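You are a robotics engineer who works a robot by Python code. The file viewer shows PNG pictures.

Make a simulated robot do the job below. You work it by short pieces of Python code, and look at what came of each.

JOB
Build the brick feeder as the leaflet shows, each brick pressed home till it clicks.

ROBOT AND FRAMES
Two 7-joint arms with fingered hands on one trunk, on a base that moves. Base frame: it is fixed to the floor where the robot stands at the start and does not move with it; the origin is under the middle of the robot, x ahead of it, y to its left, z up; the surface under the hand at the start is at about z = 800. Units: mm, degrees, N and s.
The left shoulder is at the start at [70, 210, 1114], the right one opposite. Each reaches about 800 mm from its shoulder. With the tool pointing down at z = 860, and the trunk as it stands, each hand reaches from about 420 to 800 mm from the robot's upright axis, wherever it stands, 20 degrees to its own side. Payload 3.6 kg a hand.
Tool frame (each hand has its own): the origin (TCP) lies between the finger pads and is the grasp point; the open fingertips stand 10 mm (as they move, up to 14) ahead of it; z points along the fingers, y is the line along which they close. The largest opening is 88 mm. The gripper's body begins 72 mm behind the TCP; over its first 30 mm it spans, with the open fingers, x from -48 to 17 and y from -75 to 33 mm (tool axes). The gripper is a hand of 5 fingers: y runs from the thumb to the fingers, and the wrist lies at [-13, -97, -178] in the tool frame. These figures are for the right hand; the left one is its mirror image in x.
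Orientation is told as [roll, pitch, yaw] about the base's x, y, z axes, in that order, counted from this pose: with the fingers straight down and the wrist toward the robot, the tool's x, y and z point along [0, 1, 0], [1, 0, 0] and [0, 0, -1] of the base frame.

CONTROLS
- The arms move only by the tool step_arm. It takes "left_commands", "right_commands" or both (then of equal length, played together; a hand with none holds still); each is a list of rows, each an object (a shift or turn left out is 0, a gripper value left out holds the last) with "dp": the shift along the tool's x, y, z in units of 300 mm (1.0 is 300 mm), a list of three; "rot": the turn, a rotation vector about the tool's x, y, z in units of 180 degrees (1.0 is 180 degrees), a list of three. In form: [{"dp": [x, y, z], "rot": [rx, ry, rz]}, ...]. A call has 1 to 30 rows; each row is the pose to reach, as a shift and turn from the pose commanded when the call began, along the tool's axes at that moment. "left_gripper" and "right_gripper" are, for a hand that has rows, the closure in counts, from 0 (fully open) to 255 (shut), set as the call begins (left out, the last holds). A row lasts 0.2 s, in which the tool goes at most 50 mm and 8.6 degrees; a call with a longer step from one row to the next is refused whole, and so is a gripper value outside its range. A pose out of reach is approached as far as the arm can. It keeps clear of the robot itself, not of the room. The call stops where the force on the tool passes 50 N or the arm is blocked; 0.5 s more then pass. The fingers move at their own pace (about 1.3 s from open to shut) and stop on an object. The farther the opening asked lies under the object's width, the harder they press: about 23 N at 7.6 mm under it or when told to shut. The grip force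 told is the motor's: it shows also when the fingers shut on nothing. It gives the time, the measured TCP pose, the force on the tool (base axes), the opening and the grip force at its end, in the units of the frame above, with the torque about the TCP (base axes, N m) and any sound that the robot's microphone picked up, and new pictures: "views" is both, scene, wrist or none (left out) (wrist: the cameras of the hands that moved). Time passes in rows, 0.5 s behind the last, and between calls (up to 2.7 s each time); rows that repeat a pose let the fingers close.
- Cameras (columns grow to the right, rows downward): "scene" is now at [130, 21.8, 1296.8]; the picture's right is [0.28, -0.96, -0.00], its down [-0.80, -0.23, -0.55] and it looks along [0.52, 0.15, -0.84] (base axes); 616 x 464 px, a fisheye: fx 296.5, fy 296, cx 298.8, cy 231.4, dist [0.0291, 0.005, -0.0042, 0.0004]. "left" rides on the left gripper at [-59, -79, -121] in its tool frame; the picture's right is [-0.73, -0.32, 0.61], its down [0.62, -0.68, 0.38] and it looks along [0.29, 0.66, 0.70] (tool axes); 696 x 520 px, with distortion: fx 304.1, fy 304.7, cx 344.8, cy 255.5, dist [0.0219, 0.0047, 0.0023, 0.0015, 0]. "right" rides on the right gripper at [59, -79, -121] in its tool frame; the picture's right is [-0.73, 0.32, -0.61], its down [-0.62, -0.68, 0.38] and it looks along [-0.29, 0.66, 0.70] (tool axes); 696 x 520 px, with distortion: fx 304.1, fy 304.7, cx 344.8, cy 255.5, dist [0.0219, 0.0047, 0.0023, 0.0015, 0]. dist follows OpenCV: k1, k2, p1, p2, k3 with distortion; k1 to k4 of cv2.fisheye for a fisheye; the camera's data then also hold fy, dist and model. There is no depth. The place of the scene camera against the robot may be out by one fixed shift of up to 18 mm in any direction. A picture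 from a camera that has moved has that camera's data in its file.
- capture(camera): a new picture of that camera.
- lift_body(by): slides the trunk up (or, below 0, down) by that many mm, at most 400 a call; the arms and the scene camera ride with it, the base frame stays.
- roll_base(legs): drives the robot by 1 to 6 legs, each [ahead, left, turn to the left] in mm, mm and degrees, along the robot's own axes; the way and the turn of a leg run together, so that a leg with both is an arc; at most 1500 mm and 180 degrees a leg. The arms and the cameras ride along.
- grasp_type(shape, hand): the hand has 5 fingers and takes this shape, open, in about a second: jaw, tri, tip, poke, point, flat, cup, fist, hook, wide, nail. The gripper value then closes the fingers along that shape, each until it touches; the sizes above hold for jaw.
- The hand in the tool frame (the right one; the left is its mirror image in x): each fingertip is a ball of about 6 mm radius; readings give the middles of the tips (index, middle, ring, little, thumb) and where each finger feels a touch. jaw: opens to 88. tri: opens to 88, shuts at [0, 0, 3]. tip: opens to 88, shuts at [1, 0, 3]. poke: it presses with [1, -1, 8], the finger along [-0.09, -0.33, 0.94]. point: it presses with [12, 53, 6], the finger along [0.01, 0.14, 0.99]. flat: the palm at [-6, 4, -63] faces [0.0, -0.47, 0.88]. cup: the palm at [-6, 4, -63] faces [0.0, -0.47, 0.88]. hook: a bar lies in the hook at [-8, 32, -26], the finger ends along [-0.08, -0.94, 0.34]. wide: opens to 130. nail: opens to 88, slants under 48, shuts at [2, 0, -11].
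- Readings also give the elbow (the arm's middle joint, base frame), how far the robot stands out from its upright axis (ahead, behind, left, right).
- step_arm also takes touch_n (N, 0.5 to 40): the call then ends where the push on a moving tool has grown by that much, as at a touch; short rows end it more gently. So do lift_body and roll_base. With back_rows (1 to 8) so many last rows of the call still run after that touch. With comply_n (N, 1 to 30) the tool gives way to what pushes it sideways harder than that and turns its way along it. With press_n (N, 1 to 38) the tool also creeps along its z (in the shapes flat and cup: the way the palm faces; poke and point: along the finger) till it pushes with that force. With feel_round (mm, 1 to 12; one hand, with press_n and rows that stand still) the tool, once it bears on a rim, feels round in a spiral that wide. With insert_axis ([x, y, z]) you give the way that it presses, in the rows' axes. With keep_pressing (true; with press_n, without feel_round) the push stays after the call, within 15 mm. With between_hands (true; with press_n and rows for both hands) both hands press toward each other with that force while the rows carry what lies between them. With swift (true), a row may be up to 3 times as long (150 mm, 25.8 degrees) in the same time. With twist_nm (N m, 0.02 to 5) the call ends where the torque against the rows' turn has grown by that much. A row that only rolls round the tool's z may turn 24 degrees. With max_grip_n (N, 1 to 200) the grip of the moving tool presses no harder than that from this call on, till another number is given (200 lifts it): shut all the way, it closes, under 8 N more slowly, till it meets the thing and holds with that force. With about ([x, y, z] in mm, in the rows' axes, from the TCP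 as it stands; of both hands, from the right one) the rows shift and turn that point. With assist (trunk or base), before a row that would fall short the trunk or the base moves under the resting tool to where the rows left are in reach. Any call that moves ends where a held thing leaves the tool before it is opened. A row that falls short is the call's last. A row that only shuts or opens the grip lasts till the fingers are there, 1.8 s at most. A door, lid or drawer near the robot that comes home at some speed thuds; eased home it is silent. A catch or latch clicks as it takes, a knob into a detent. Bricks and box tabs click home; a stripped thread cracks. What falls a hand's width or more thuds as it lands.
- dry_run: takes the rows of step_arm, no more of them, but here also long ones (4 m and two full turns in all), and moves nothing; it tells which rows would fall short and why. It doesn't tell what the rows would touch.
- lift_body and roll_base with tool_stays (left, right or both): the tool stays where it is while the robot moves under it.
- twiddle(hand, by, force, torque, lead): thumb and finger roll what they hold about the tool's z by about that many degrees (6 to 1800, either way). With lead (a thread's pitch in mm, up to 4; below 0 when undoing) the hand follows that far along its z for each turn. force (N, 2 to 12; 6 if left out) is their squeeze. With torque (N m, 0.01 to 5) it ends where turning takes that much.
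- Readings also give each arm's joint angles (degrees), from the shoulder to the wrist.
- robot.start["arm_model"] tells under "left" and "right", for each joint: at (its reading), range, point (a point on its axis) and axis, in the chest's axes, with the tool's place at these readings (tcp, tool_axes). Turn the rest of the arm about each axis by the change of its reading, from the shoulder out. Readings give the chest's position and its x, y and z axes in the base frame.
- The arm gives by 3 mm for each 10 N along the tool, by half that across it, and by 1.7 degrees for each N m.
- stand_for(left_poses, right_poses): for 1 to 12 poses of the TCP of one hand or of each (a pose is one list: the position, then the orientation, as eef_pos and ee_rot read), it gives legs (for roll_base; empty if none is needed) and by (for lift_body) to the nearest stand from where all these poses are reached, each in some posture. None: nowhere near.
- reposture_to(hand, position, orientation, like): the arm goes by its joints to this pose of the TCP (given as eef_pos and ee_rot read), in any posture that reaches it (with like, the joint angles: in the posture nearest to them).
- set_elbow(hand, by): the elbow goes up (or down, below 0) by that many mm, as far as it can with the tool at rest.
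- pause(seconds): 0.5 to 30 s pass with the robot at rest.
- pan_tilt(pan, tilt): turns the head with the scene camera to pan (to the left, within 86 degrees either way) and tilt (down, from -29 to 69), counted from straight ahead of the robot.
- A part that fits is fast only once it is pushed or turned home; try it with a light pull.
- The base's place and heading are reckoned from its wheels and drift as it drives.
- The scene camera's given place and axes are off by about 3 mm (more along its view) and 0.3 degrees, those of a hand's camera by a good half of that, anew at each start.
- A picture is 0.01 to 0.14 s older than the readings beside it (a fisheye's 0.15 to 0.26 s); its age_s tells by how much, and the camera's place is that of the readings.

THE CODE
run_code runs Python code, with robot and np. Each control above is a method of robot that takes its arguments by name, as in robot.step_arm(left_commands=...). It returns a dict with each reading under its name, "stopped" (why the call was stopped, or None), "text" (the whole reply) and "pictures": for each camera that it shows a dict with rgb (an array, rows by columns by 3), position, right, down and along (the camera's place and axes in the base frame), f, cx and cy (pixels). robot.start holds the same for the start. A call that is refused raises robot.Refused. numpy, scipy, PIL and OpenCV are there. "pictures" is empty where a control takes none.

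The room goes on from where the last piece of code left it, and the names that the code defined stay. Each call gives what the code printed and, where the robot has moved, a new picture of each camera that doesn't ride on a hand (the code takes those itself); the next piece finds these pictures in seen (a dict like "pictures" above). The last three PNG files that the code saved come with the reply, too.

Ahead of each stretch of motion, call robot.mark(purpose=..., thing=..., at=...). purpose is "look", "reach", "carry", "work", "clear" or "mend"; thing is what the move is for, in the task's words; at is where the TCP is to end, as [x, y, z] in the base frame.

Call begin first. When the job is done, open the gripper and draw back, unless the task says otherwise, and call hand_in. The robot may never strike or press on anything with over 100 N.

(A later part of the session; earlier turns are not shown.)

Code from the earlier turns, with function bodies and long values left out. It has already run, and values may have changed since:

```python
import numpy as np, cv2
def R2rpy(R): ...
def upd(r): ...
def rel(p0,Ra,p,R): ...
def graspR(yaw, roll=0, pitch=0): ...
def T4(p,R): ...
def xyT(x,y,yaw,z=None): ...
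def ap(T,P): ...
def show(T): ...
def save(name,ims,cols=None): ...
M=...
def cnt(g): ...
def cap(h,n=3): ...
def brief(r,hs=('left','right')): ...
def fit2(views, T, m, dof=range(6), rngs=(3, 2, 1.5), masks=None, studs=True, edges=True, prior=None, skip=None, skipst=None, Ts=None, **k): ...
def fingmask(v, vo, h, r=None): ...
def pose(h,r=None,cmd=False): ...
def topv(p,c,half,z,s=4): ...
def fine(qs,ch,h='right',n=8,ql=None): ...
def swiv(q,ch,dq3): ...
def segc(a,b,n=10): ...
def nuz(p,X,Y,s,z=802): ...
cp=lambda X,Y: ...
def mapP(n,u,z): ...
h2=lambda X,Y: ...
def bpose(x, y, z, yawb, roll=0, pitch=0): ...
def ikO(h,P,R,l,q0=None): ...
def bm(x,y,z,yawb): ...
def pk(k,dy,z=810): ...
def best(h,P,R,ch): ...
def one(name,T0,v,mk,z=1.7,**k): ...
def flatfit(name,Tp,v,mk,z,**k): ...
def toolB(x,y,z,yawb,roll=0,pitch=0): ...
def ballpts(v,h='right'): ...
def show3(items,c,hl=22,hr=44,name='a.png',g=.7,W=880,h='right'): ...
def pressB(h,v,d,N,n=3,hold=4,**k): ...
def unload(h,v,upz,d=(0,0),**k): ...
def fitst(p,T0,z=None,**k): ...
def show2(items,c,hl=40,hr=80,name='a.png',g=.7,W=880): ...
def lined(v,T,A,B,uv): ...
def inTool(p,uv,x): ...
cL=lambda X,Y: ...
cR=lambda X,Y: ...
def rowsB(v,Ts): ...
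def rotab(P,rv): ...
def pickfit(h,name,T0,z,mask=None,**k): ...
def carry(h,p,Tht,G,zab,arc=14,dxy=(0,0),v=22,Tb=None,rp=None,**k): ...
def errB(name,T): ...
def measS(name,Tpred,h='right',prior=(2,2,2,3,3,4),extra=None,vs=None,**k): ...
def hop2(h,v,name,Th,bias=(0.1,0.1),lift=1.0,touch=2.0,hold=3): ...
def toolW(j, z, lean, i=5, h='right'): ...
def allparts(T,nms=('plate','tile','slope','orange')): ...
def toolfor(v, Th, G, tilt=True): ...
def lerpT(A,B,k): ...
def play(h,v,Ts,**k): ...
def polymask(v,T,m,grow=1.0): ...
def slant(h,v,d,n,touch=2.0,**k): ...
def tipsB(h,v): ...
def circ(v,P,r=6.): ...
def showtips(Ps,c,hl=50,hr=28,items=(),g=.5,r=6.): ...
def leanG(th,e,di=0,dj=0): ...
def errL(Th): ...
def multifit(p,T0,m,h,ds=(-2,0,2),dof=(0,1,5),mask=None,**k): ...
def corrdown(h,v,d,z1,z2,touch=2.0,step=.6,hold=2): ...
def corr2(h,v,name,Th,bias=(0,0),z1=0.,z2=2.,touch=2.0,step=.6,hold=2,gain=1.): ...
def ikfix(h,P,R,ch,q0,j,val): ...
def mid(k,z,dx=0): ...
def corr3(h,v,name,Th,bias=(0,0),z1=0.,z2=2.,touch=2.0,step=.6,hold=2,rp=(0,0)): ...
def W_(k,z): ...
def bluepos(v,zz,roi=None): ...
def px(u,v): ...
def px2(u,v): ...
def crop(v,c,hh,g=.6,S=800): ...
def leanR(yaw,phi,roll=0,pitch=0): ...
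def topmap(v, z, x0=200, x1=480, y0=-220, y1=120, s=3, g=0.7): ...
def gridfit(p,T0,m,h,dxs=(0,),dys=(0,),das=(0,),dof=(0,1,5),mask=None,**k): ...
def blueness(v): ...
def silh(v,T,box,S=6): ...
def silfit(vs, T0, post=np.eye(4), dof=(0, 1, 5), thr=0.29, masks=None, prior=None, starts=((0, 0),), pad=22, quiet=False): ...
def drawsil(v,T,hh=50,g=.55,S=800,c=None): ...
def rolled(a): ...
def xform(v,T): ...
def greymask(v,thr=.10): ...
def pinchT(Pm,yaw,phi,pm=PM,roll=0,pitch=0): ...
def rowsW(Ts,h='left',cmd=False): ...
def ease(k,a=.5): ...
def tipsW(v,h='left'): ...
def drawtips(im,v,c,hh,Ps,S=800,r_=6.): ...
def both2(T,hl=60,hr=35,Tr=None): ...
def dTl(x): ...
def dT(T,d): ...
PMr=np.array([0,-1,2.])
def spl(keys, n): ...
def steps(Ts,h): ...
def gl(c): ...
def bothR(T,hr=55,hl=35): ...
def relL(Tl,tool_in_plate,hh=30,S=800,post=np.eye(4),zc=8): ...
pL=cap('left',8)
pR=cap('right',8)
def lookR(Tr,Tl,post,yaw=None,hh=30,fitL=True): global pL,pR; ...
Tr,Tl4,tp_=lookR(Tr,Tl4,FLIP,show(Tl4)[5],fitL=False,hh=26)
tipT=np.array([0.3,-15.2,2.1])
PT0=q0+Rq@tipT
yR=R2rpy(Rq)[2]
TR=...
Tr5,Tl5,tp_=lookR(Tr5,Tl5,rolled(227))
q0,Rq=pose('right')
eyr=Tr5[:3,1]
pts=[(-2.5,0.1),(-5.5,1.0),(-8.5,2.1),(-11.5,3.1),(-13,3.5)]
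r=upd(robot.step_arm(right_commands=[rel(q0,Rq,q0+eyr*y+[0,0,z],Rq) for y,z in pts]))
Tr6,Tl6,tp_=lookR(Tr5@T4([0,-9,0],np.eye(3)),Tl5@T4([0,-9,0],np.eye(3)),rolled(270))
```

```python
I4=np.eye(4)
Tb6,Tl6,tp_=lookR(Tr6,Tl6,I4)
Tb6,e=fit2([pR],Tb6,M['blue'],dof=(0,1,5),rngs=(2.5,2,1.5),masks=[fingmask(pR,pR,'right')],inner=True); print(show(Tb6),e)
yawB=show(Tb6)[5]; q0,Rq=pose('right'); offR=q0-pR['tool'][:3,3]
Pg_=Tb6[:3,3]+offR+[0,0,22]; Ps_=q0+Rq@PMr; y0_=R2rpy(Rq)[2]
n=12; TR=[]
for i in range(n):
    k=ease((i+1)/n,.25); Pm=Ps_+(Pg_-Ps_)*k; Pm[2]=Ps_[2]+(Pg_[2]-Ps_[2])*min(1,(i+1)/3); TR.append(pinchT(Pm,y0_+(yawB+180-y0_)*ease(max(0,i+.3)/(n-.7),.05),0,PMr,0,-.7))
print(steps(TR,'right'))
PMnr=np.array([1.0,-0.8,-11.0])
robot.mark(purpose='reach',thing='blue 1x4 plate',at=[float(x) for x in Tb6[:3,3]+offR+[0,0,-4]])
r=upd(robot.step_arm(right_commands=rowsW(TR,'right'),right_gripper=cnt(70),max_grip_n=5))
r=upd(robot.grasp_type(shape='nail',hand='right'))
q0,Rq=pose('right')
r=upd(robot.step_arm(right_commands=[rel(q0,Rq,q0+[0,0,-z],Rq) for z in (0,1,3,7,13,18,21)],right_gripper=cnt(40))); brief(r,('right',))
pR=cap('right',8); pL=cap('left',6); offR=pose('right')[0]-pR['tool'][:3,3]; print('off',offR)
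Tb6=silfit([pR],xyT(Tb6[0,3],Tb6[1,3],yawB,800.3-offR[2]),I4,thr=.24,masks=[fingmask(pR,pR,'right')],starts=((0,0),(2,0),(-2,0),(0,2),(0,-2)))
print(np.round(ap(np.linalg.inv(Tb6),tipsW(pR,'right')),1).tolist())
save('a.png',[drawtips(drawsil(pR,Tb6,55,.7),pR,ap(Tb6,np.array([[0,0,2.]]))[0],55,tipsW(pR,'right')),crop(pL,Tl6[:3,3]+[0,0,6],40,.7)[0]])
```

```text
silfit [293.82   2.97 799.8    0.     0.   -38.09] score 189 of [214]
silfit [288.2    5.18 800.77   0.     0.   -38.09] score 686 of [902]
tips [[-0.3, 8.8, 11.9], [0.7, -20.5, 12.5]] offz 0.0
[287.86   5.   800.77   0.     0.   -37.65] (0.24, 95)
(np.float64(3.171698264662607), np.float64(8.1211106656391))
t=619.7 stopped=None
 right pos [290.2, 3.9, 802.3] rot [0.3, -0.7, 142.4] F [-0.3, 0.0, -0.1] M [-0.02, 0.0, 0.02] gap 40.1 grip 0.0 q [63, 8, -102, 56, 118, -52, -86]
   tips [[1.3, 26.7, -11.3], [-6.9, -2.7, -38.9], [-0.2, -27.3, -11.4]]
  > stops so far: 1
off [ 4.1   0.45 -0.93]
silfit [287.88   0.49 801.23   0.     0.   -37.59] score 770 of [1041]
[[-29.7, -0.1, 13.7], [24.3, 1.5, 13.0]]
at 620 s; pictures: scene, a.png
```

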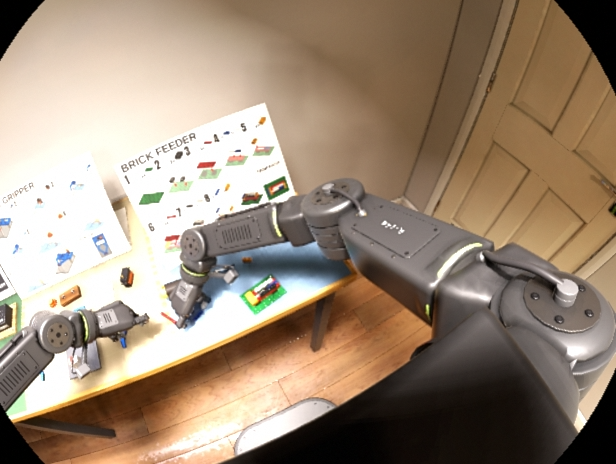

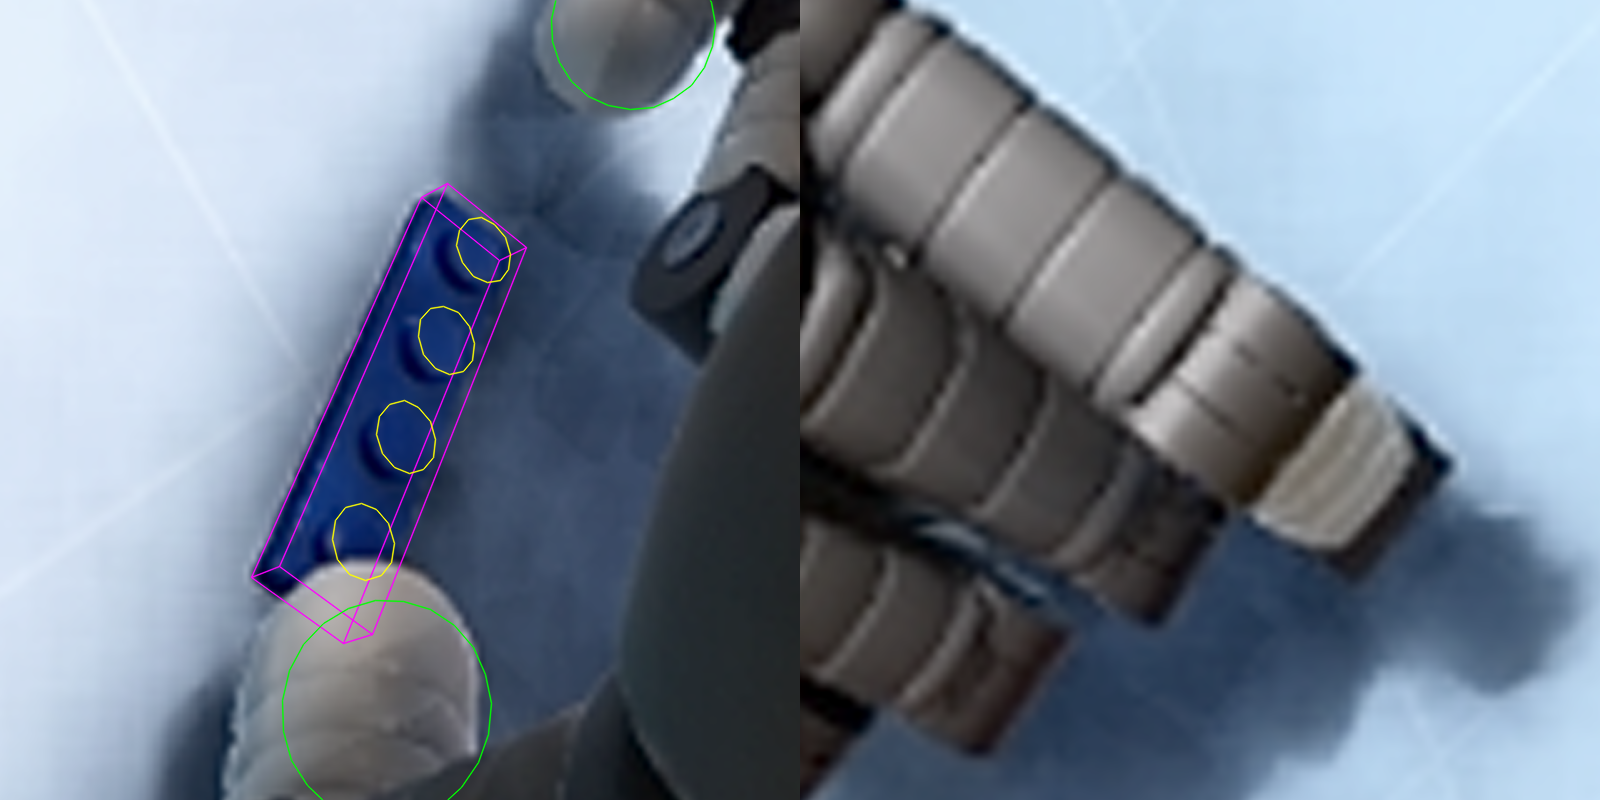

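```python
q0,Rq=pose('right'); d=Tb6[:3,:3]@np.array([1.8,-.3,0])
pts=[d*.7+[0,0,-1.5]]+[d+[0,0,-z] for z in (3.5,5,6,7,8,9,10,11)]
r=upd(robot.step_arm(right_commands=[rel(q0,Rq,q0+q,Rq) for q in pts],touch_n=2.0)); brief(r,('right',))
pR=cap('right',8); offR=pose('right')[0]-pR['tool'][:3,3]; print('off',offR)
zm=tipsW(pR,'right')[:,2].mean()-7.3; print('mat',zm)
Tb6,e=fit2([pR],xyT(Tb6[0,3],Tb6[1,3],show(Tb6)[5],zm),M['blue'],dof=(0,1,5),rngs=(5,3,2,1.5),masks=[fingmask(pR,pR,'right')],inner=True); print(show(Tb6),e)
print(np.round(ap(np.linalg.inv(Tb6),tipsW(pR,'right')),1).tolist())
save('a.png',[drawtips(drawsil(pR,Tb6,55,.7),pR,ap(Tb6,np.array([[0,0,2.]]))[0],55,tipsW(pR,'right'))]); save('b.png',[pR['rgb']])
```

```text
t=621.8 stopped=stopped in row 8 (right hand): the force on the tool changed by as much as was asked; the commanded pose now lies on the row's line, as far along as the tool got
 right pos [291.7, 4.6, 795.6] rot [0.2, -0.7, 142.5] F [0.3, -0.5, 0.3] M [0.02, -0.04, 0.01] gap 40.1 grip 0.0 q [62, 7, -101, 54, 118, -52, -88]
   tips [[1.3, 26.7, -11.3], [-6.9, -2.7, -38.9], [0.7, -27.1, -11.5]]
  > stops so far: 1
off [ 3.5   0.81 -0.91]
mat 800.6056648475001
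[288.19   1.29 800.61   0.     0.   -37.47] (0.33, 104)
[[-28.0, 0.6, 7.6], [25.8, 1.3, 7.0]]
at 622 s; pictures: scene, a.png, b.png
```

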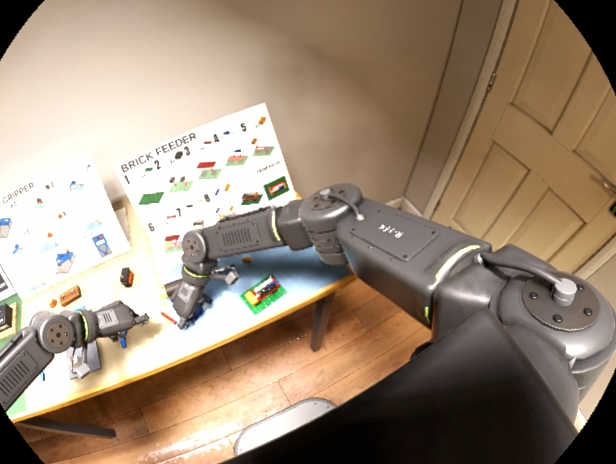

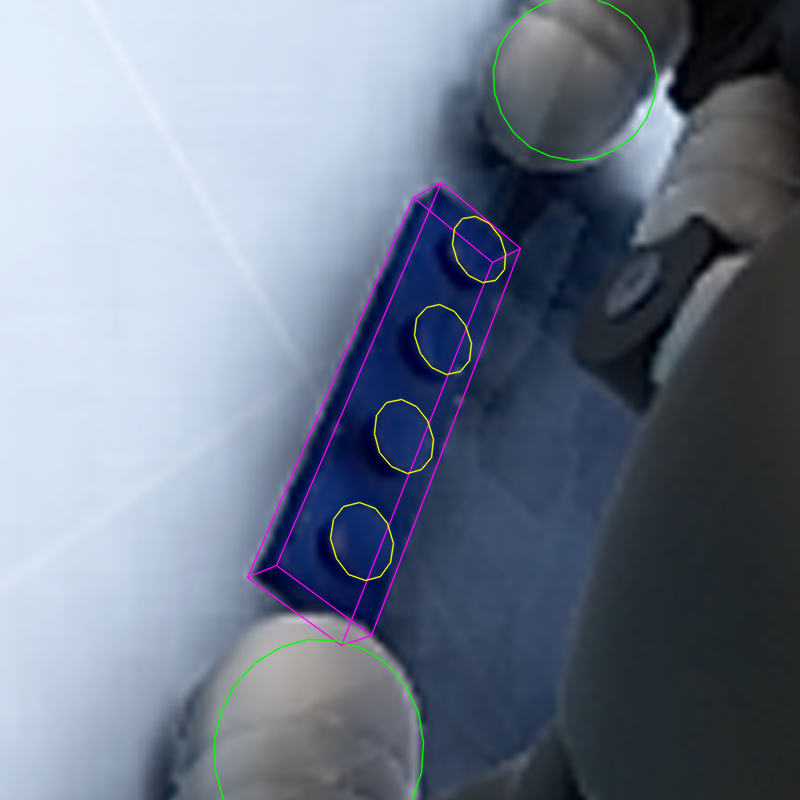

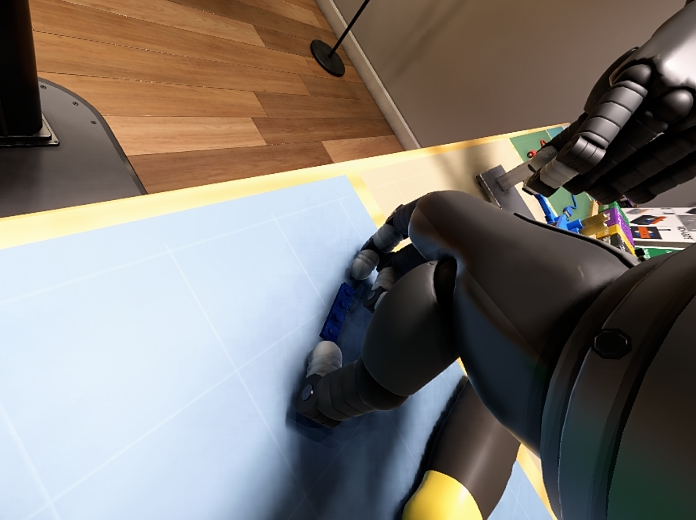

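```python
r=upd(robot.step_arm(right_commands=[{'dp':[0,0,0]}]*3,right_gripper=cnt(16),max_grip_n=4,press_n=3)); brief(r,('right',))
pR=cap('right',3); im0=crop(pR,tipsW(pR,'right').mean(0),55,.7)[0]
q0,Rq=pose('right'); y0_=R2rpy(Rq)[2]; Gs=np.array([304.,-98.,q0[2]+3.8])
p0,Ra=pose('left'); TLa=T4(p0,Ra); TLb=T4([284,38,860],leanR(-66,0))
n=15; TR=[];TL=[]
for i in range(n):
    k=(i+1)/n; kt=ease(k**1.35,.7); kr=min(1,(i+.6)/13.0)
    P_=q0+(Gs-q0)*kt; P_[2]=q0[2]+min(1,(i+1)/3)*2.8+1.0*kr
    TR.append(T4(P_,graspR(y0_+(38.3-y0_)*kr,0,-.7))); TL.append(lerpT(TLa,TLb,ease(max(0,(i-5)/9))))
print(steps(TR,'right'),steps(TL,'left'))
robot.mark(purpose='carry',thing='blue 1x4 plate',at=[float(x) for x in Gs])
if r['right_finger_gap']>23:
    r=upd(robot.step_arm(right_commands=rowsW(TR,'right'),left_commands=rowsW(TL),max_grip_n=2.2)); brief(r)
pR=cap('right',6); pL=cap('left',6); c=tipsW(pR,'right').mean(0)
save('a.png',[im0,crop(pR,c,55,.7)[0]]); save('b.png',[pR['rgb'],pL['rgb']])
```

```text
t=623.5 stopped=None
 right pos [291.6, 3.7, 796.2] rot [0.2, -0.7, 142.5] F [1.8, -2.3, 5.6] M [-0.02, -0.02, 0.04] gap 25.9 grip 3.9 q [62, 7, -101, 54, 118, -52, -88]
   tips [[1.1, 18.0, -10.1], [-6.8, -4.0, -45.8], [0.7, -20.9, -11.5]]
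  > right_mean force: [0.38, -0.56, 2.95]
  > right_touch: [[-1.1, 15.0, -5.7], -, -, -, [-1.1, -17.1, -6.1]]
  > stops so far: 1
(np.float64(10.90827951433072), np.float64(8.015384615384642)) (np.float64(15.574986027563632), np.float64(2.3168009338225053))
t=626.2 stopped=stopped in row 12 (right hand): the held thing left the tool; the commanded pose is now the measured one
 left pos [246.7, 96.2, 865.7] rot [7.7, 0.3, -59.1] F [-0.4, -0.3, 0.1] M [0.01, 0.01, 0.05] gap 39.1 grip 0.1 q [51, 53, -80, 100, 87, -41, -52]
   tips [[-1.2, 25.9, -10.6], [7.0, -2.8, -40.0], [-1.0, -25.5, -10.4]]
 right pos [296.9, -51.1, 798.9] rot [0.0, -0.7, 70.8] F [-0.6, 0.1, -0.4] M [-0.01, -0.02, 0.03] gap 18.9 grip 1.8 q [50, 30, -96, 97, 23, -41, 47]
   tips [[1.9, 15.5, -9.5], [-6.9, -3.2, -39.9], [2.5, -16.1, -11.4]]
  > stops so far: 1
at 626 s; pictures: scene, a.png, b.png
```

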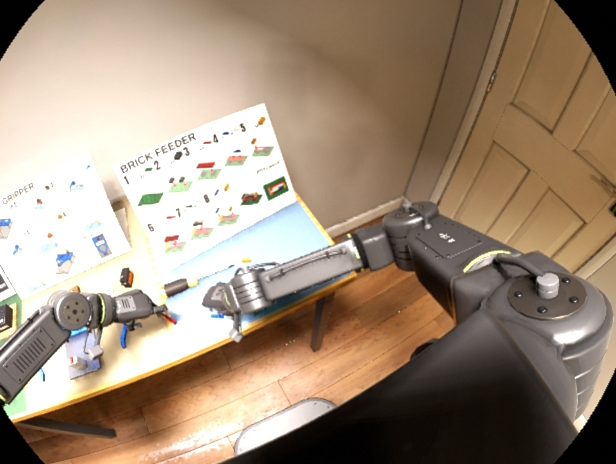

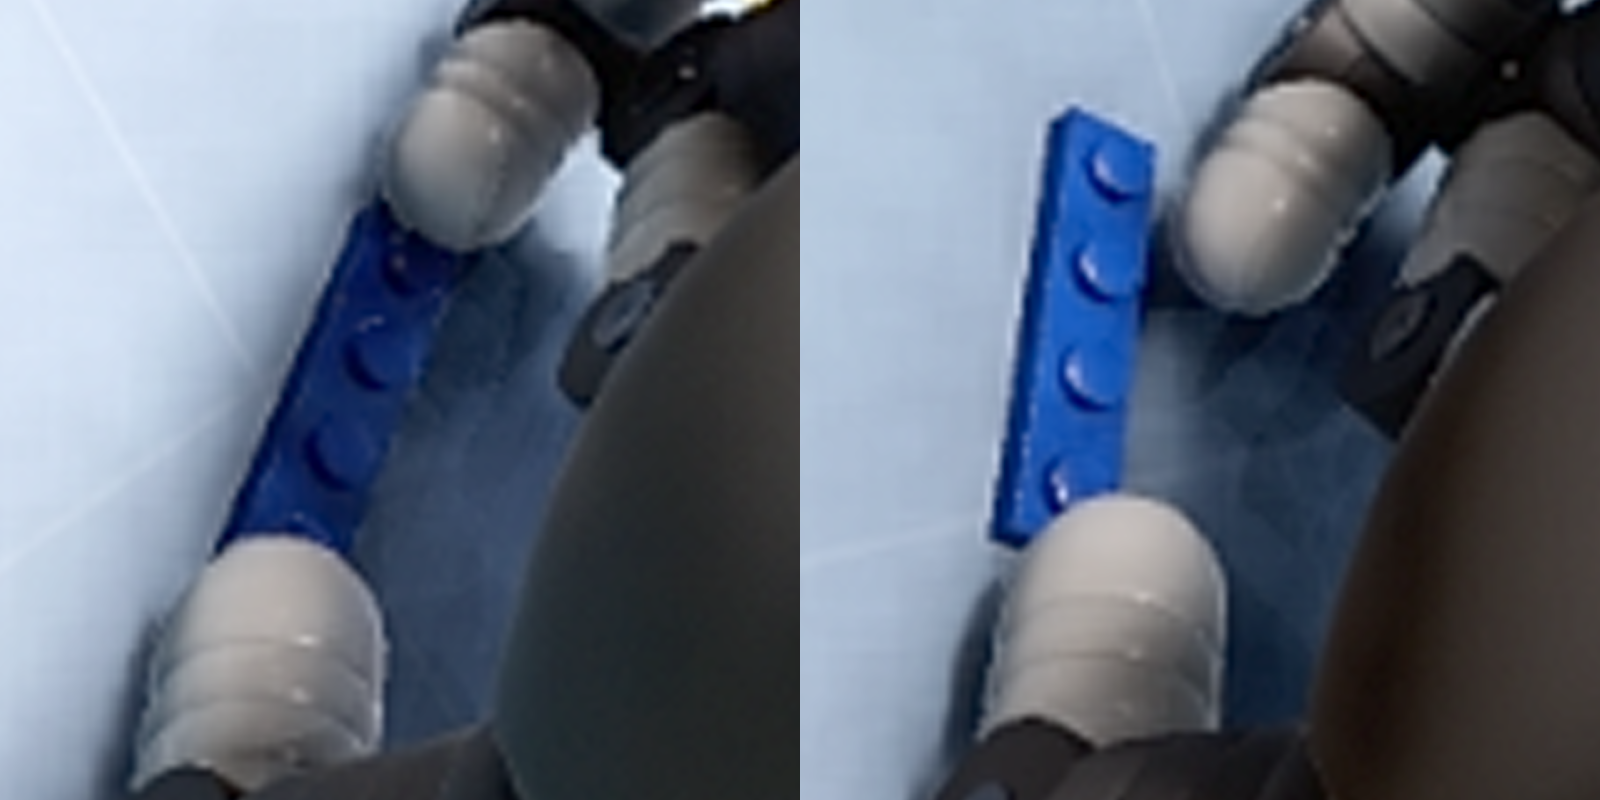

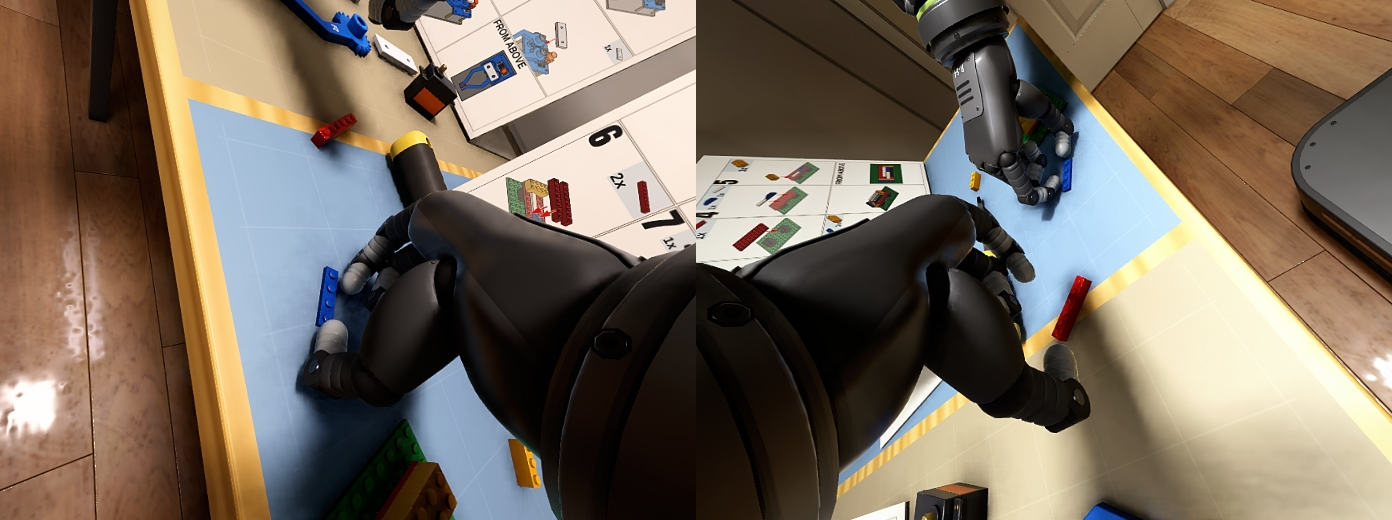

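```python
offR=pose('right')[0]-pR['tool'][:3,3]; print('off',offR)
Tb7=silfit([pR],xyT(pR['tool'][0,3]-5,pR['tool'][1,3]+6,84,800.3-offR[2]),I4,thr=.22,masks=[fingmask(pR,pR,'right')],starts=((0,0),(2,0),(0,2),(0,-2)))
Tb7,e=fit2([pR],Tb7,M['blue'],dof=(0,1,5),rngs=(2.5,2,1.5),masks=[fingmask(pR,pR,'right')],inner=True); print(show(Tb7),e)
print(np.round(ap(np.linalg.inv(Tb7),tipsW(pR,'right')),1).tolist())
q0,Rq=pose('right'); Ps_=q0+Rq@PMnr; Pg_=Tb7[:3,3]+offR+[0,0,13.5]; y0_=R2rpy(Rq)[2]; yawB=show(Tb7)[5]
TR=[];TL=[]; p0,Ra=pose('left'); TLa=T4(p0,Ra)
for i,(k,z) in enumerate(((0,3),(.1,6),(.4,7),(.75,5),(.95,2),(1,0))):
    Pm=Ps_+(Pg_-Ps_)*k; Pm[2]=(Ps_[2]+z) if i<2 else Pg_[2]+z*.5; TR.append(pinchT(Pm,y0_+(yawB-y0_)*k,0,PMnr,0,-.7)); TL.append(lerpT(TLa,TLb,ease((i+1)/6)))
robot.mark(purpose='reach',thing='blue 1x4 plate',at=[float(x) for x in TR[-1][:3,3]-[0,0,6]])
r=upd(robot.step_arm(right_commands=rowsW(TR,'right'),left_commands=rowsW(TL),right_gripper=cnt(40),max_grip_n=5)); brief(r)
pR=cap('right',8); pL=cap('left',6); offR=pose('right')[0]-pR['tool'][:3,3]; print('off',offR)
Tb7,e=fit2([pR],xyT(Tb7[0,3],Tb7[1,3],yawB,800.3-offR[2]),M['blue'],dof=(0,1,5),rngs=(5,3,2,1.5),masks=[fingmask(pR,pR,'right')],inner=True); print(show(Tb7),e)
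print(np.round(ap(np.linalg.inv(Tb7),tipsW(pR,'right')),1).tolist())
save('a.png',[drawtips(drawsil(pR,Tb7,55,.7),pR,ap(Tb7,np.array([[0,0,2.]]))[0],55,tipsW(pR,'right'))]); save('b.png',[pL['rgb']])
```

```text
off [ 0.91 -1.12 -1.37]
silfit [288.58 -44.16 801.67   0.     0.    87.98] score 857 of [1052]
[288.16 -44.02 801.67   0.     0.    88.12] (0.22, 94)
[[9.6, -10.7, 8.3], [-20.5, -0.8, 9.8]]
t=628.1 stopped=None
 left pos [284.2, 37.0, 858.9] rot [0.2, 0.1, -65.7] F [-0.1, -0.3, 0.1] M [-0.05, 0.01, 0.06] gap 39.1 grip 0.1 q [54, 39, -80, 89, 92, -51, -55]
   tips [[-1.2, 25.9, -10.6], [7.0, -2.8, -40.0], [-1.0, -25.5, -10.4]]
 right pos [291.1, -44.4, 802.1] rot [-0.1, -0.6, 87.9] F [0.1, 0.5, -0.3] M [-0.03, 0.04, -0.01] gap 40.8 grip 0.0 q [61, 28, -107, 93, 40, -28, 29]
   tips [[1.1, 25.8, -10.8], [-6.9, -3.2, -39.9], [1.4, -27.3, -12.2]]
  > stops so far: 1
off [ 4.03 -0.03  0.43]
[286.22 -45.79 799.87   0.     0.    88.46] (0.39, 100)
[[27.1, 0.1, 12.9], [-26.0, 0.8, 13.7]]
at 628 s; pictures: scene, a.png, b.png
```

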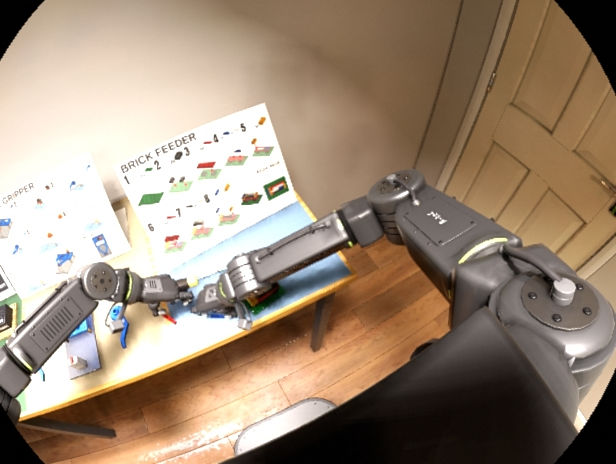

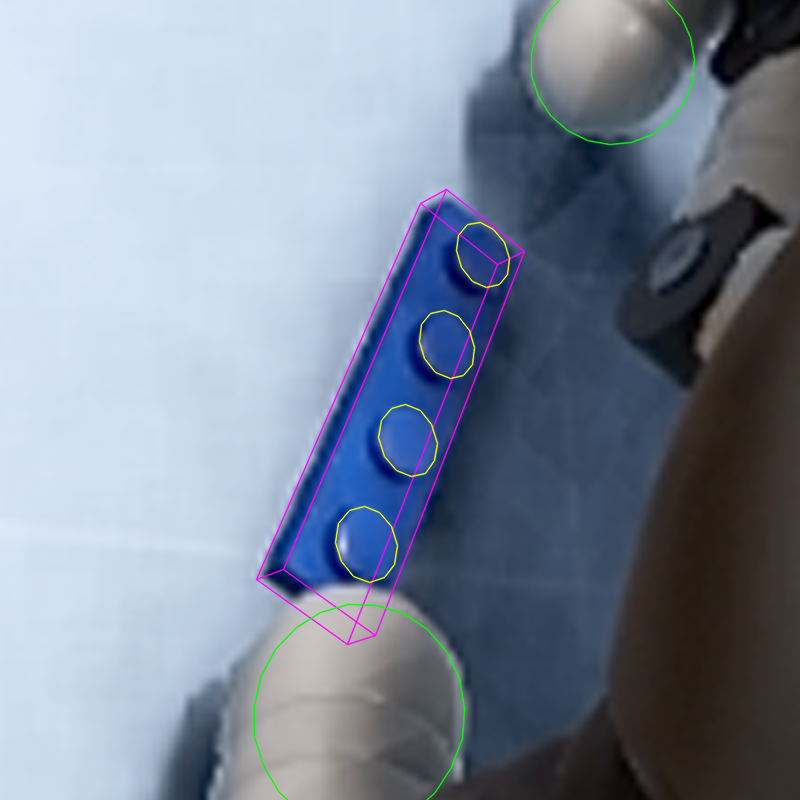

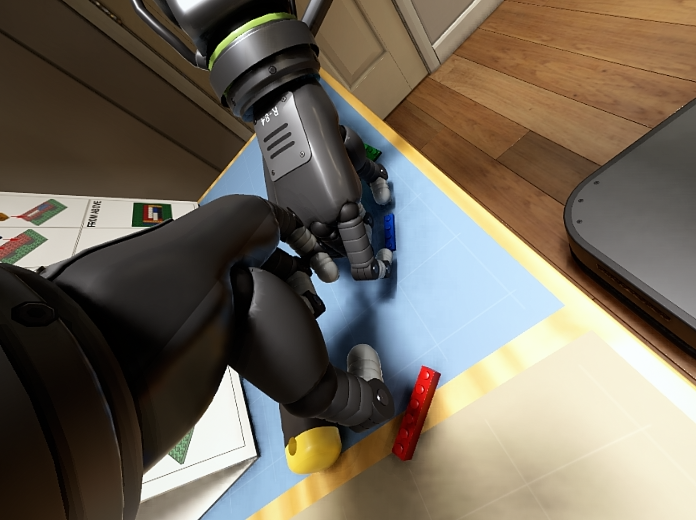

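```python
q0,Rq=pose('right')
pts=[[0,0,-z] for z in (2,4,5,6,7,8,9,10)]
r=upd(robot.step_arm(right_commands=[rel(q0,Rq,q0+q,Rq) for q in pts],touch_n=2.0)); brief(r,('right',))
r=upd(robot.step_arm(right_commands=[{'dp':[0,0,0]}]*3,right_gripper=cnt(14),max_grip_n=5,press_n=4)); brief(r,('right',))
pR=cap('right',3); im0=crop(pR,tipsW(pR,'right').mean(0),55,.7)[0]
q0,Rq=pose('right'); y0_=R2rpy(Rq)[2]; Gs=np.array([302.6,-96.7,q0[2]])
TR=[]
for kt,kr,z in ((.1,.25,4.5),(.45,.65,5),(.85,.95,4.5),(1,1,2.5)):
    P_=q0+(Gs-q0)*kt; P_[2]=q0[2]+z; TR.append(T4(P_,graspR(y0_+(38.3-y0_)*kr,0,-.7)))
robot.mark(purpose='carry',thing='blue 1x4 plate',at=[float(x) for x in Gs])
if r['right_finger_gap']>22:
    r=upd(robot.step_arm(right_commands=rowsW(TR,'right'),swift=True)); brief(r,('right',))
pR=cap('right',4); pL=cap('left',4); c=tipsW(pR,'right').mean(0)
save('a.png',[im0,crop(pR,c,55,.7)[0]]); save('b.png',[crop(pL,c+[3,-2,10],60,.7,1000)[0]])
```

```text
t=630.3 stopped=stopped in row 8 (right hand): the force on the tool changed by as much as was asked; the commanded pose now lies on the row's line, as far along as the tool got
 right pos [290.9, -45.2, 796.3] rot [-0.1, -0.6, 87.9] F [0.5, -0.2, -0.2] M [0.0, -0.01, 0.03] gap 41.1 grip 0.0 q [60, 27, -107, 92, 40, -28, 28]
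   tips [[1.1, 25.8, -10.8], [-6.9, -3.2, -39.9], [-0.1, -27.5, -12.2]]
  > stops so far: 1
t=632.2 stopped=None
 right pos [291.1, -45.3, 796.4] rot [-0.1, -0.6, 87.9] F [-0.7, -1.8, 2.3] M [-0.02, 0.0, 0.0] gap 25.4 grip 5.2 q [60, 27, -107, 92, 40, -28, 28]
   tips [[2.5, 17.6, -10.3], [-7.2, -3.0, -46.0], [0.8, -21.9, -10.9]]
  > right_mean force: [0.4, -1.73, 5.26]
  > right_touch: [[-1.1, 13.9, -6.1], -, -, -, [0.1, -16.5, -6.2]]
  > stops so far: 1
t=633.6 stopped=stopped in row 4 (right hand): the held thing left the tool; the commanded pose is now the measured one
 right pos [299.8, -91.8, 797.9] rot [0.5, -0.5, 40.4] F [0.3, -0.1, 0.0] M [-0.03, -0.02, 0.0] gap 15.5 grip 4.8 q [36, 32, -84, 104, 4, -64, 72]
   tips [[2.3, 11.9, -10.9], [-6.5, -3.3, -40.4], [2.6, -15.1, -10.8]]
  > stops so far: 1
at 634 s; pictures: scene, a.png, b.png
```

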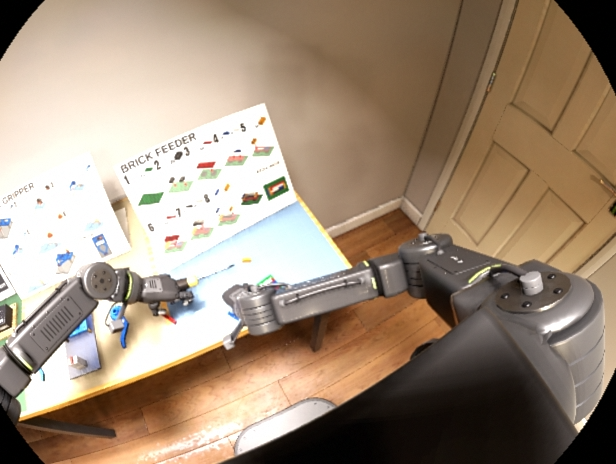

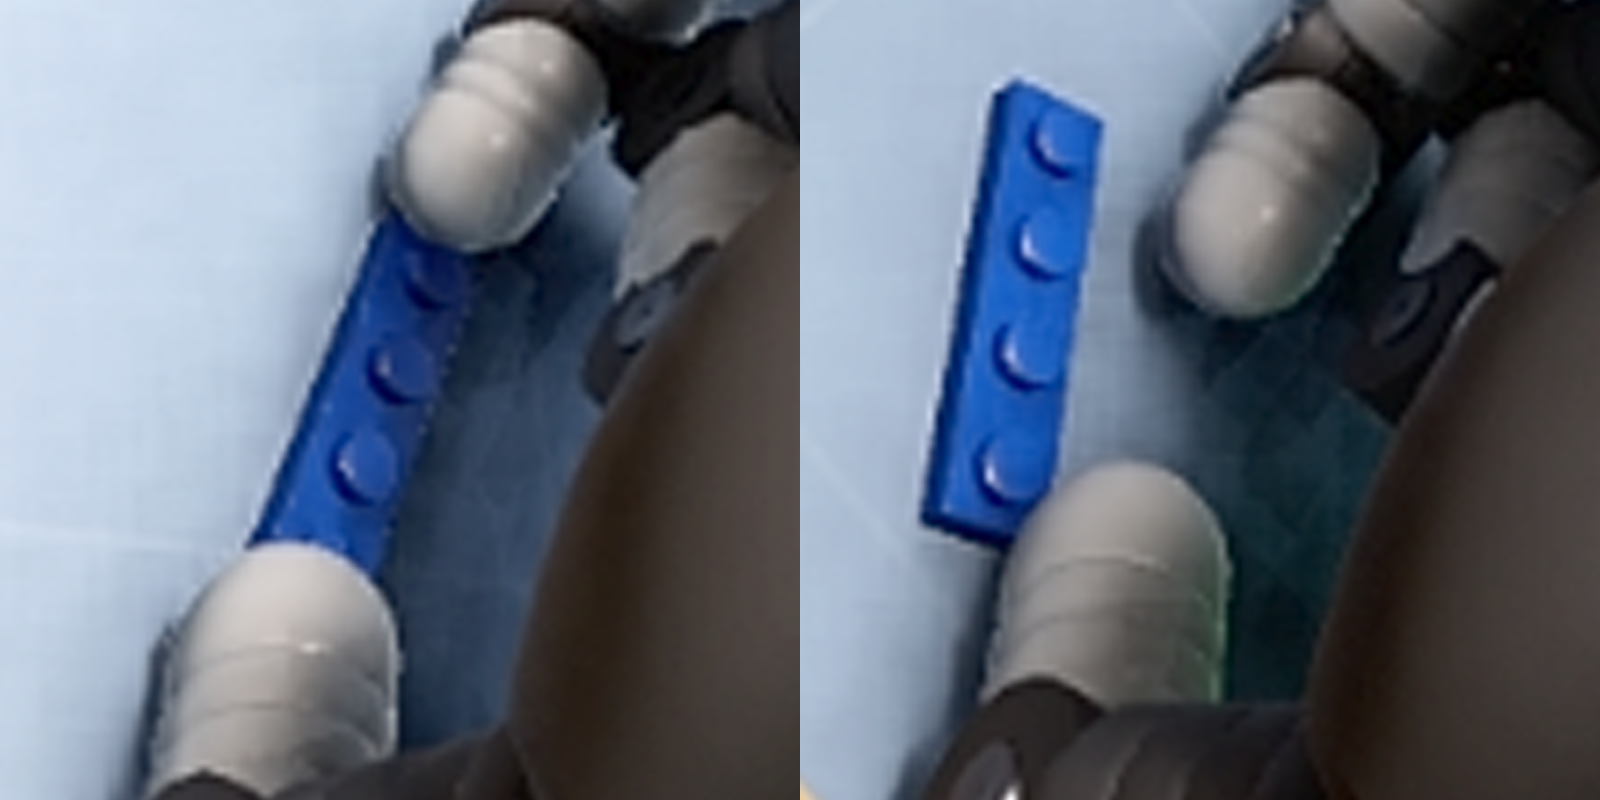

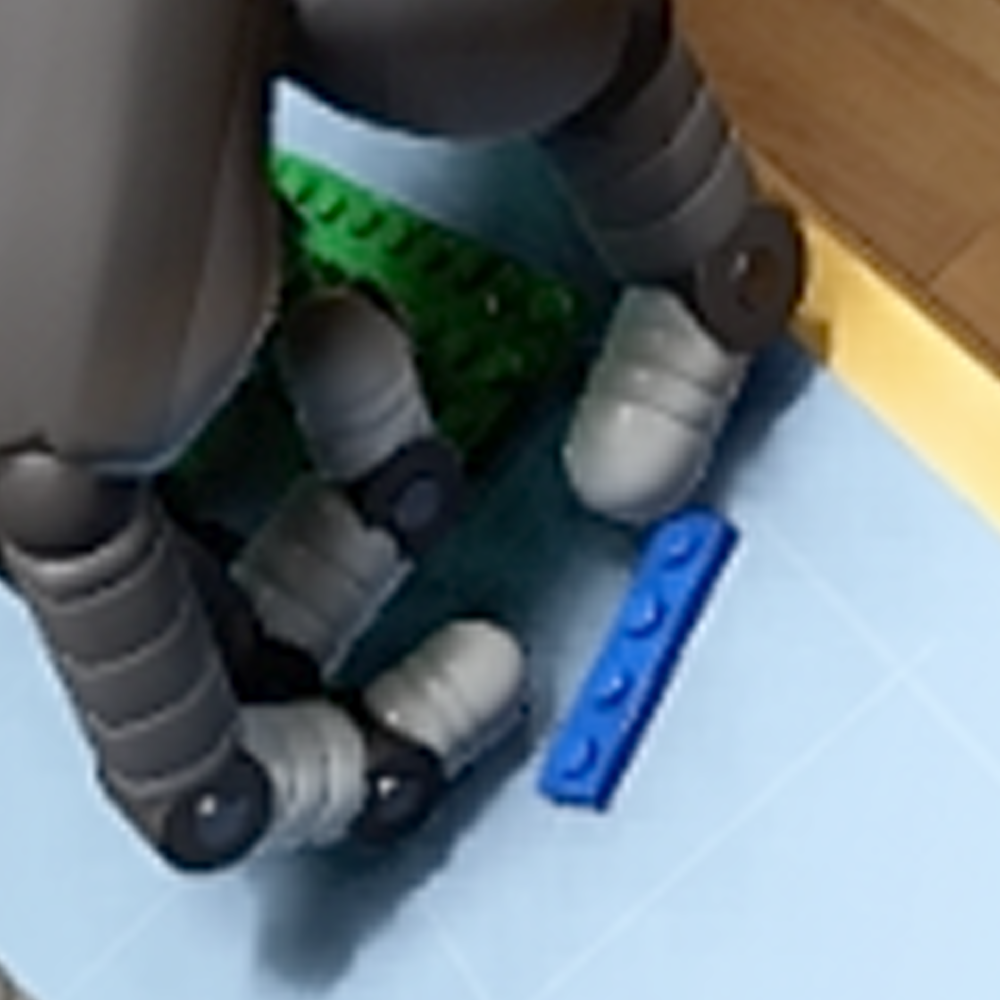

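```python
offR=pose('right')[0]-pR['tool'][:3,3]; print('off',offR)
Tb8=silfit([pR],xyT(pR['tool'][0,3]-6,pR['tool'][1,3]+12,56,800.3-offR[2]),I4,thr=.22,masks=[fingmask(pR,pR,'right')],starts=((0,0),(3,0),(0,3),(0,-3),(-3,0)))
Tb8,e=fit2([pR],Tb8,M['blue'],dof=(0,1,5),rngs=(2.5,2,1.5),masks=[fingmask(pR,pR,'right')],inner=True); print(show(Tb8),e)
yawB=show(Tb8)[5]; PMc=np.array([2.0,-1.1,-11.0])
q0,Rq=pose('right'); Ps_=q0+Rq@PMc; Pg_=ap(Tb8,np.array([[12.3,0,15.]]))[0]+offR; y0_=R2rpy(Rq)[2]
p0,Ra=pose('left'); TLa=T4(p0,Ra); TLc=T4([262,82,862],leanR(-62,0))
n=15; TR=[];TL=[]
for i in range(n):
    k=ease(max(0,i-.5)/(n-1.5),.12); Pm=Ps_+(Pg_-Ps_)*k; Pm[2]=Pg_[2]+[1,6,8,8,8,8,8,8,8,8,7,5,3,1,0][i]
    TR.append(pinchT(Pm,y0_+(yawB+90-y0_)*k,0,PMc,0,-2.5*k)); TL.append(lerpT(TLa,TLc,ease(min(1,(i+1)/6))))
print(steps(TR,'right'),steps(TL,'left'))
robot.mark(purpose='reach',thing='blue 1x4 plate',at=[float(x) for x in TR[-1][:3,3]-[0,0,7]])
r=upd(robot.step_arm(right_commands=rowsW(TR,'right'),left_commands=rowsW(TL),right_gripper=cnt(18),max_grip_n=5)); brief(r)
pR=cap('right',8); pL=cap('left',6); o1_=offR; offR=pose('right')[0]-pR['tool'][:3,3]; print('off',offR)
Tb8=silfit([pR],xyT(Tb8[0,3]+o1_[0]-offR[0],Tb8[1,3]+o1_[1]-offR[1],yawB,800.0-offR[2]),I4,thr=.22,dof=(0,1),masks=[fingmask(pR,pR,'right')],starts=((0,0),(3,0),(0,3),(0,-3),(-3,0)))
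print(np.round(ap(np.linalg.inv(Tb8),tipsW(pR,'right')),1).tolist())
save('a.png',[drawtips(drawsil(pR,Tb8,55,.7),pR,ap(Tb8,np.array([[0,0,2.]]))[0],55,tipsW(pR,'right')),crop(pL,Tb8[:3,3]+[15,-15,10],70,.7)[0]]); save('b.png',[pR['rgb']])
```

```text
off [ 0.74  0.17 -0.65]
silfit [290.31 -81.37 800.95   0.     0.    56.92] score 941 of [1115]
[290.06 -81.33 800.95   0.     0.    57.24] (0.25, 103)
(np.float64(7.401247463823747), np.float64(8.452579975751425)) (np.float64(10.48291433979864), np.float64(0.7722755133980014))
t=637.4 stopped=None
 left pos [260.2, 82.4, 862.5] rot [0.0, -0.1, -62.0] F [0.8, -0.2, 1.2] M [0.01, 0.01, -0.01] gap 39.1 grip 0.1 q [52, 46, -77, 91, 95, -50, -58]
   tips [[-1.2, 25.9, -10.6], [7.0, -2.8, -40.0], [-1.0, -25.5, -10.4]]
 right pos [298.4, -68.0, 805.6] rot [0.1, -2.7, 147.3] F [0.1, 0.3, -0.5] M [0.0, 0.01, -0.01] gap 17.4 grip 0.1 q [63, 21, -103, 69, 119, -52, -92]
   tips [[2.5, 15.1, -9.7], [-6.5, -3.3, -40.4], [2.8, -15.5, -10.8]]
  > stops so far: 1
off [3.53 1.45 0.4 ]
silfit [288.63 -84.66 799.6    0.     0.    57.24] score 892 of [1117]
[[13.6, 17.6, 16.0], [13.3, -13.0, 15.7]]
at 637 s; pictures: scene, a.png, b.png
```

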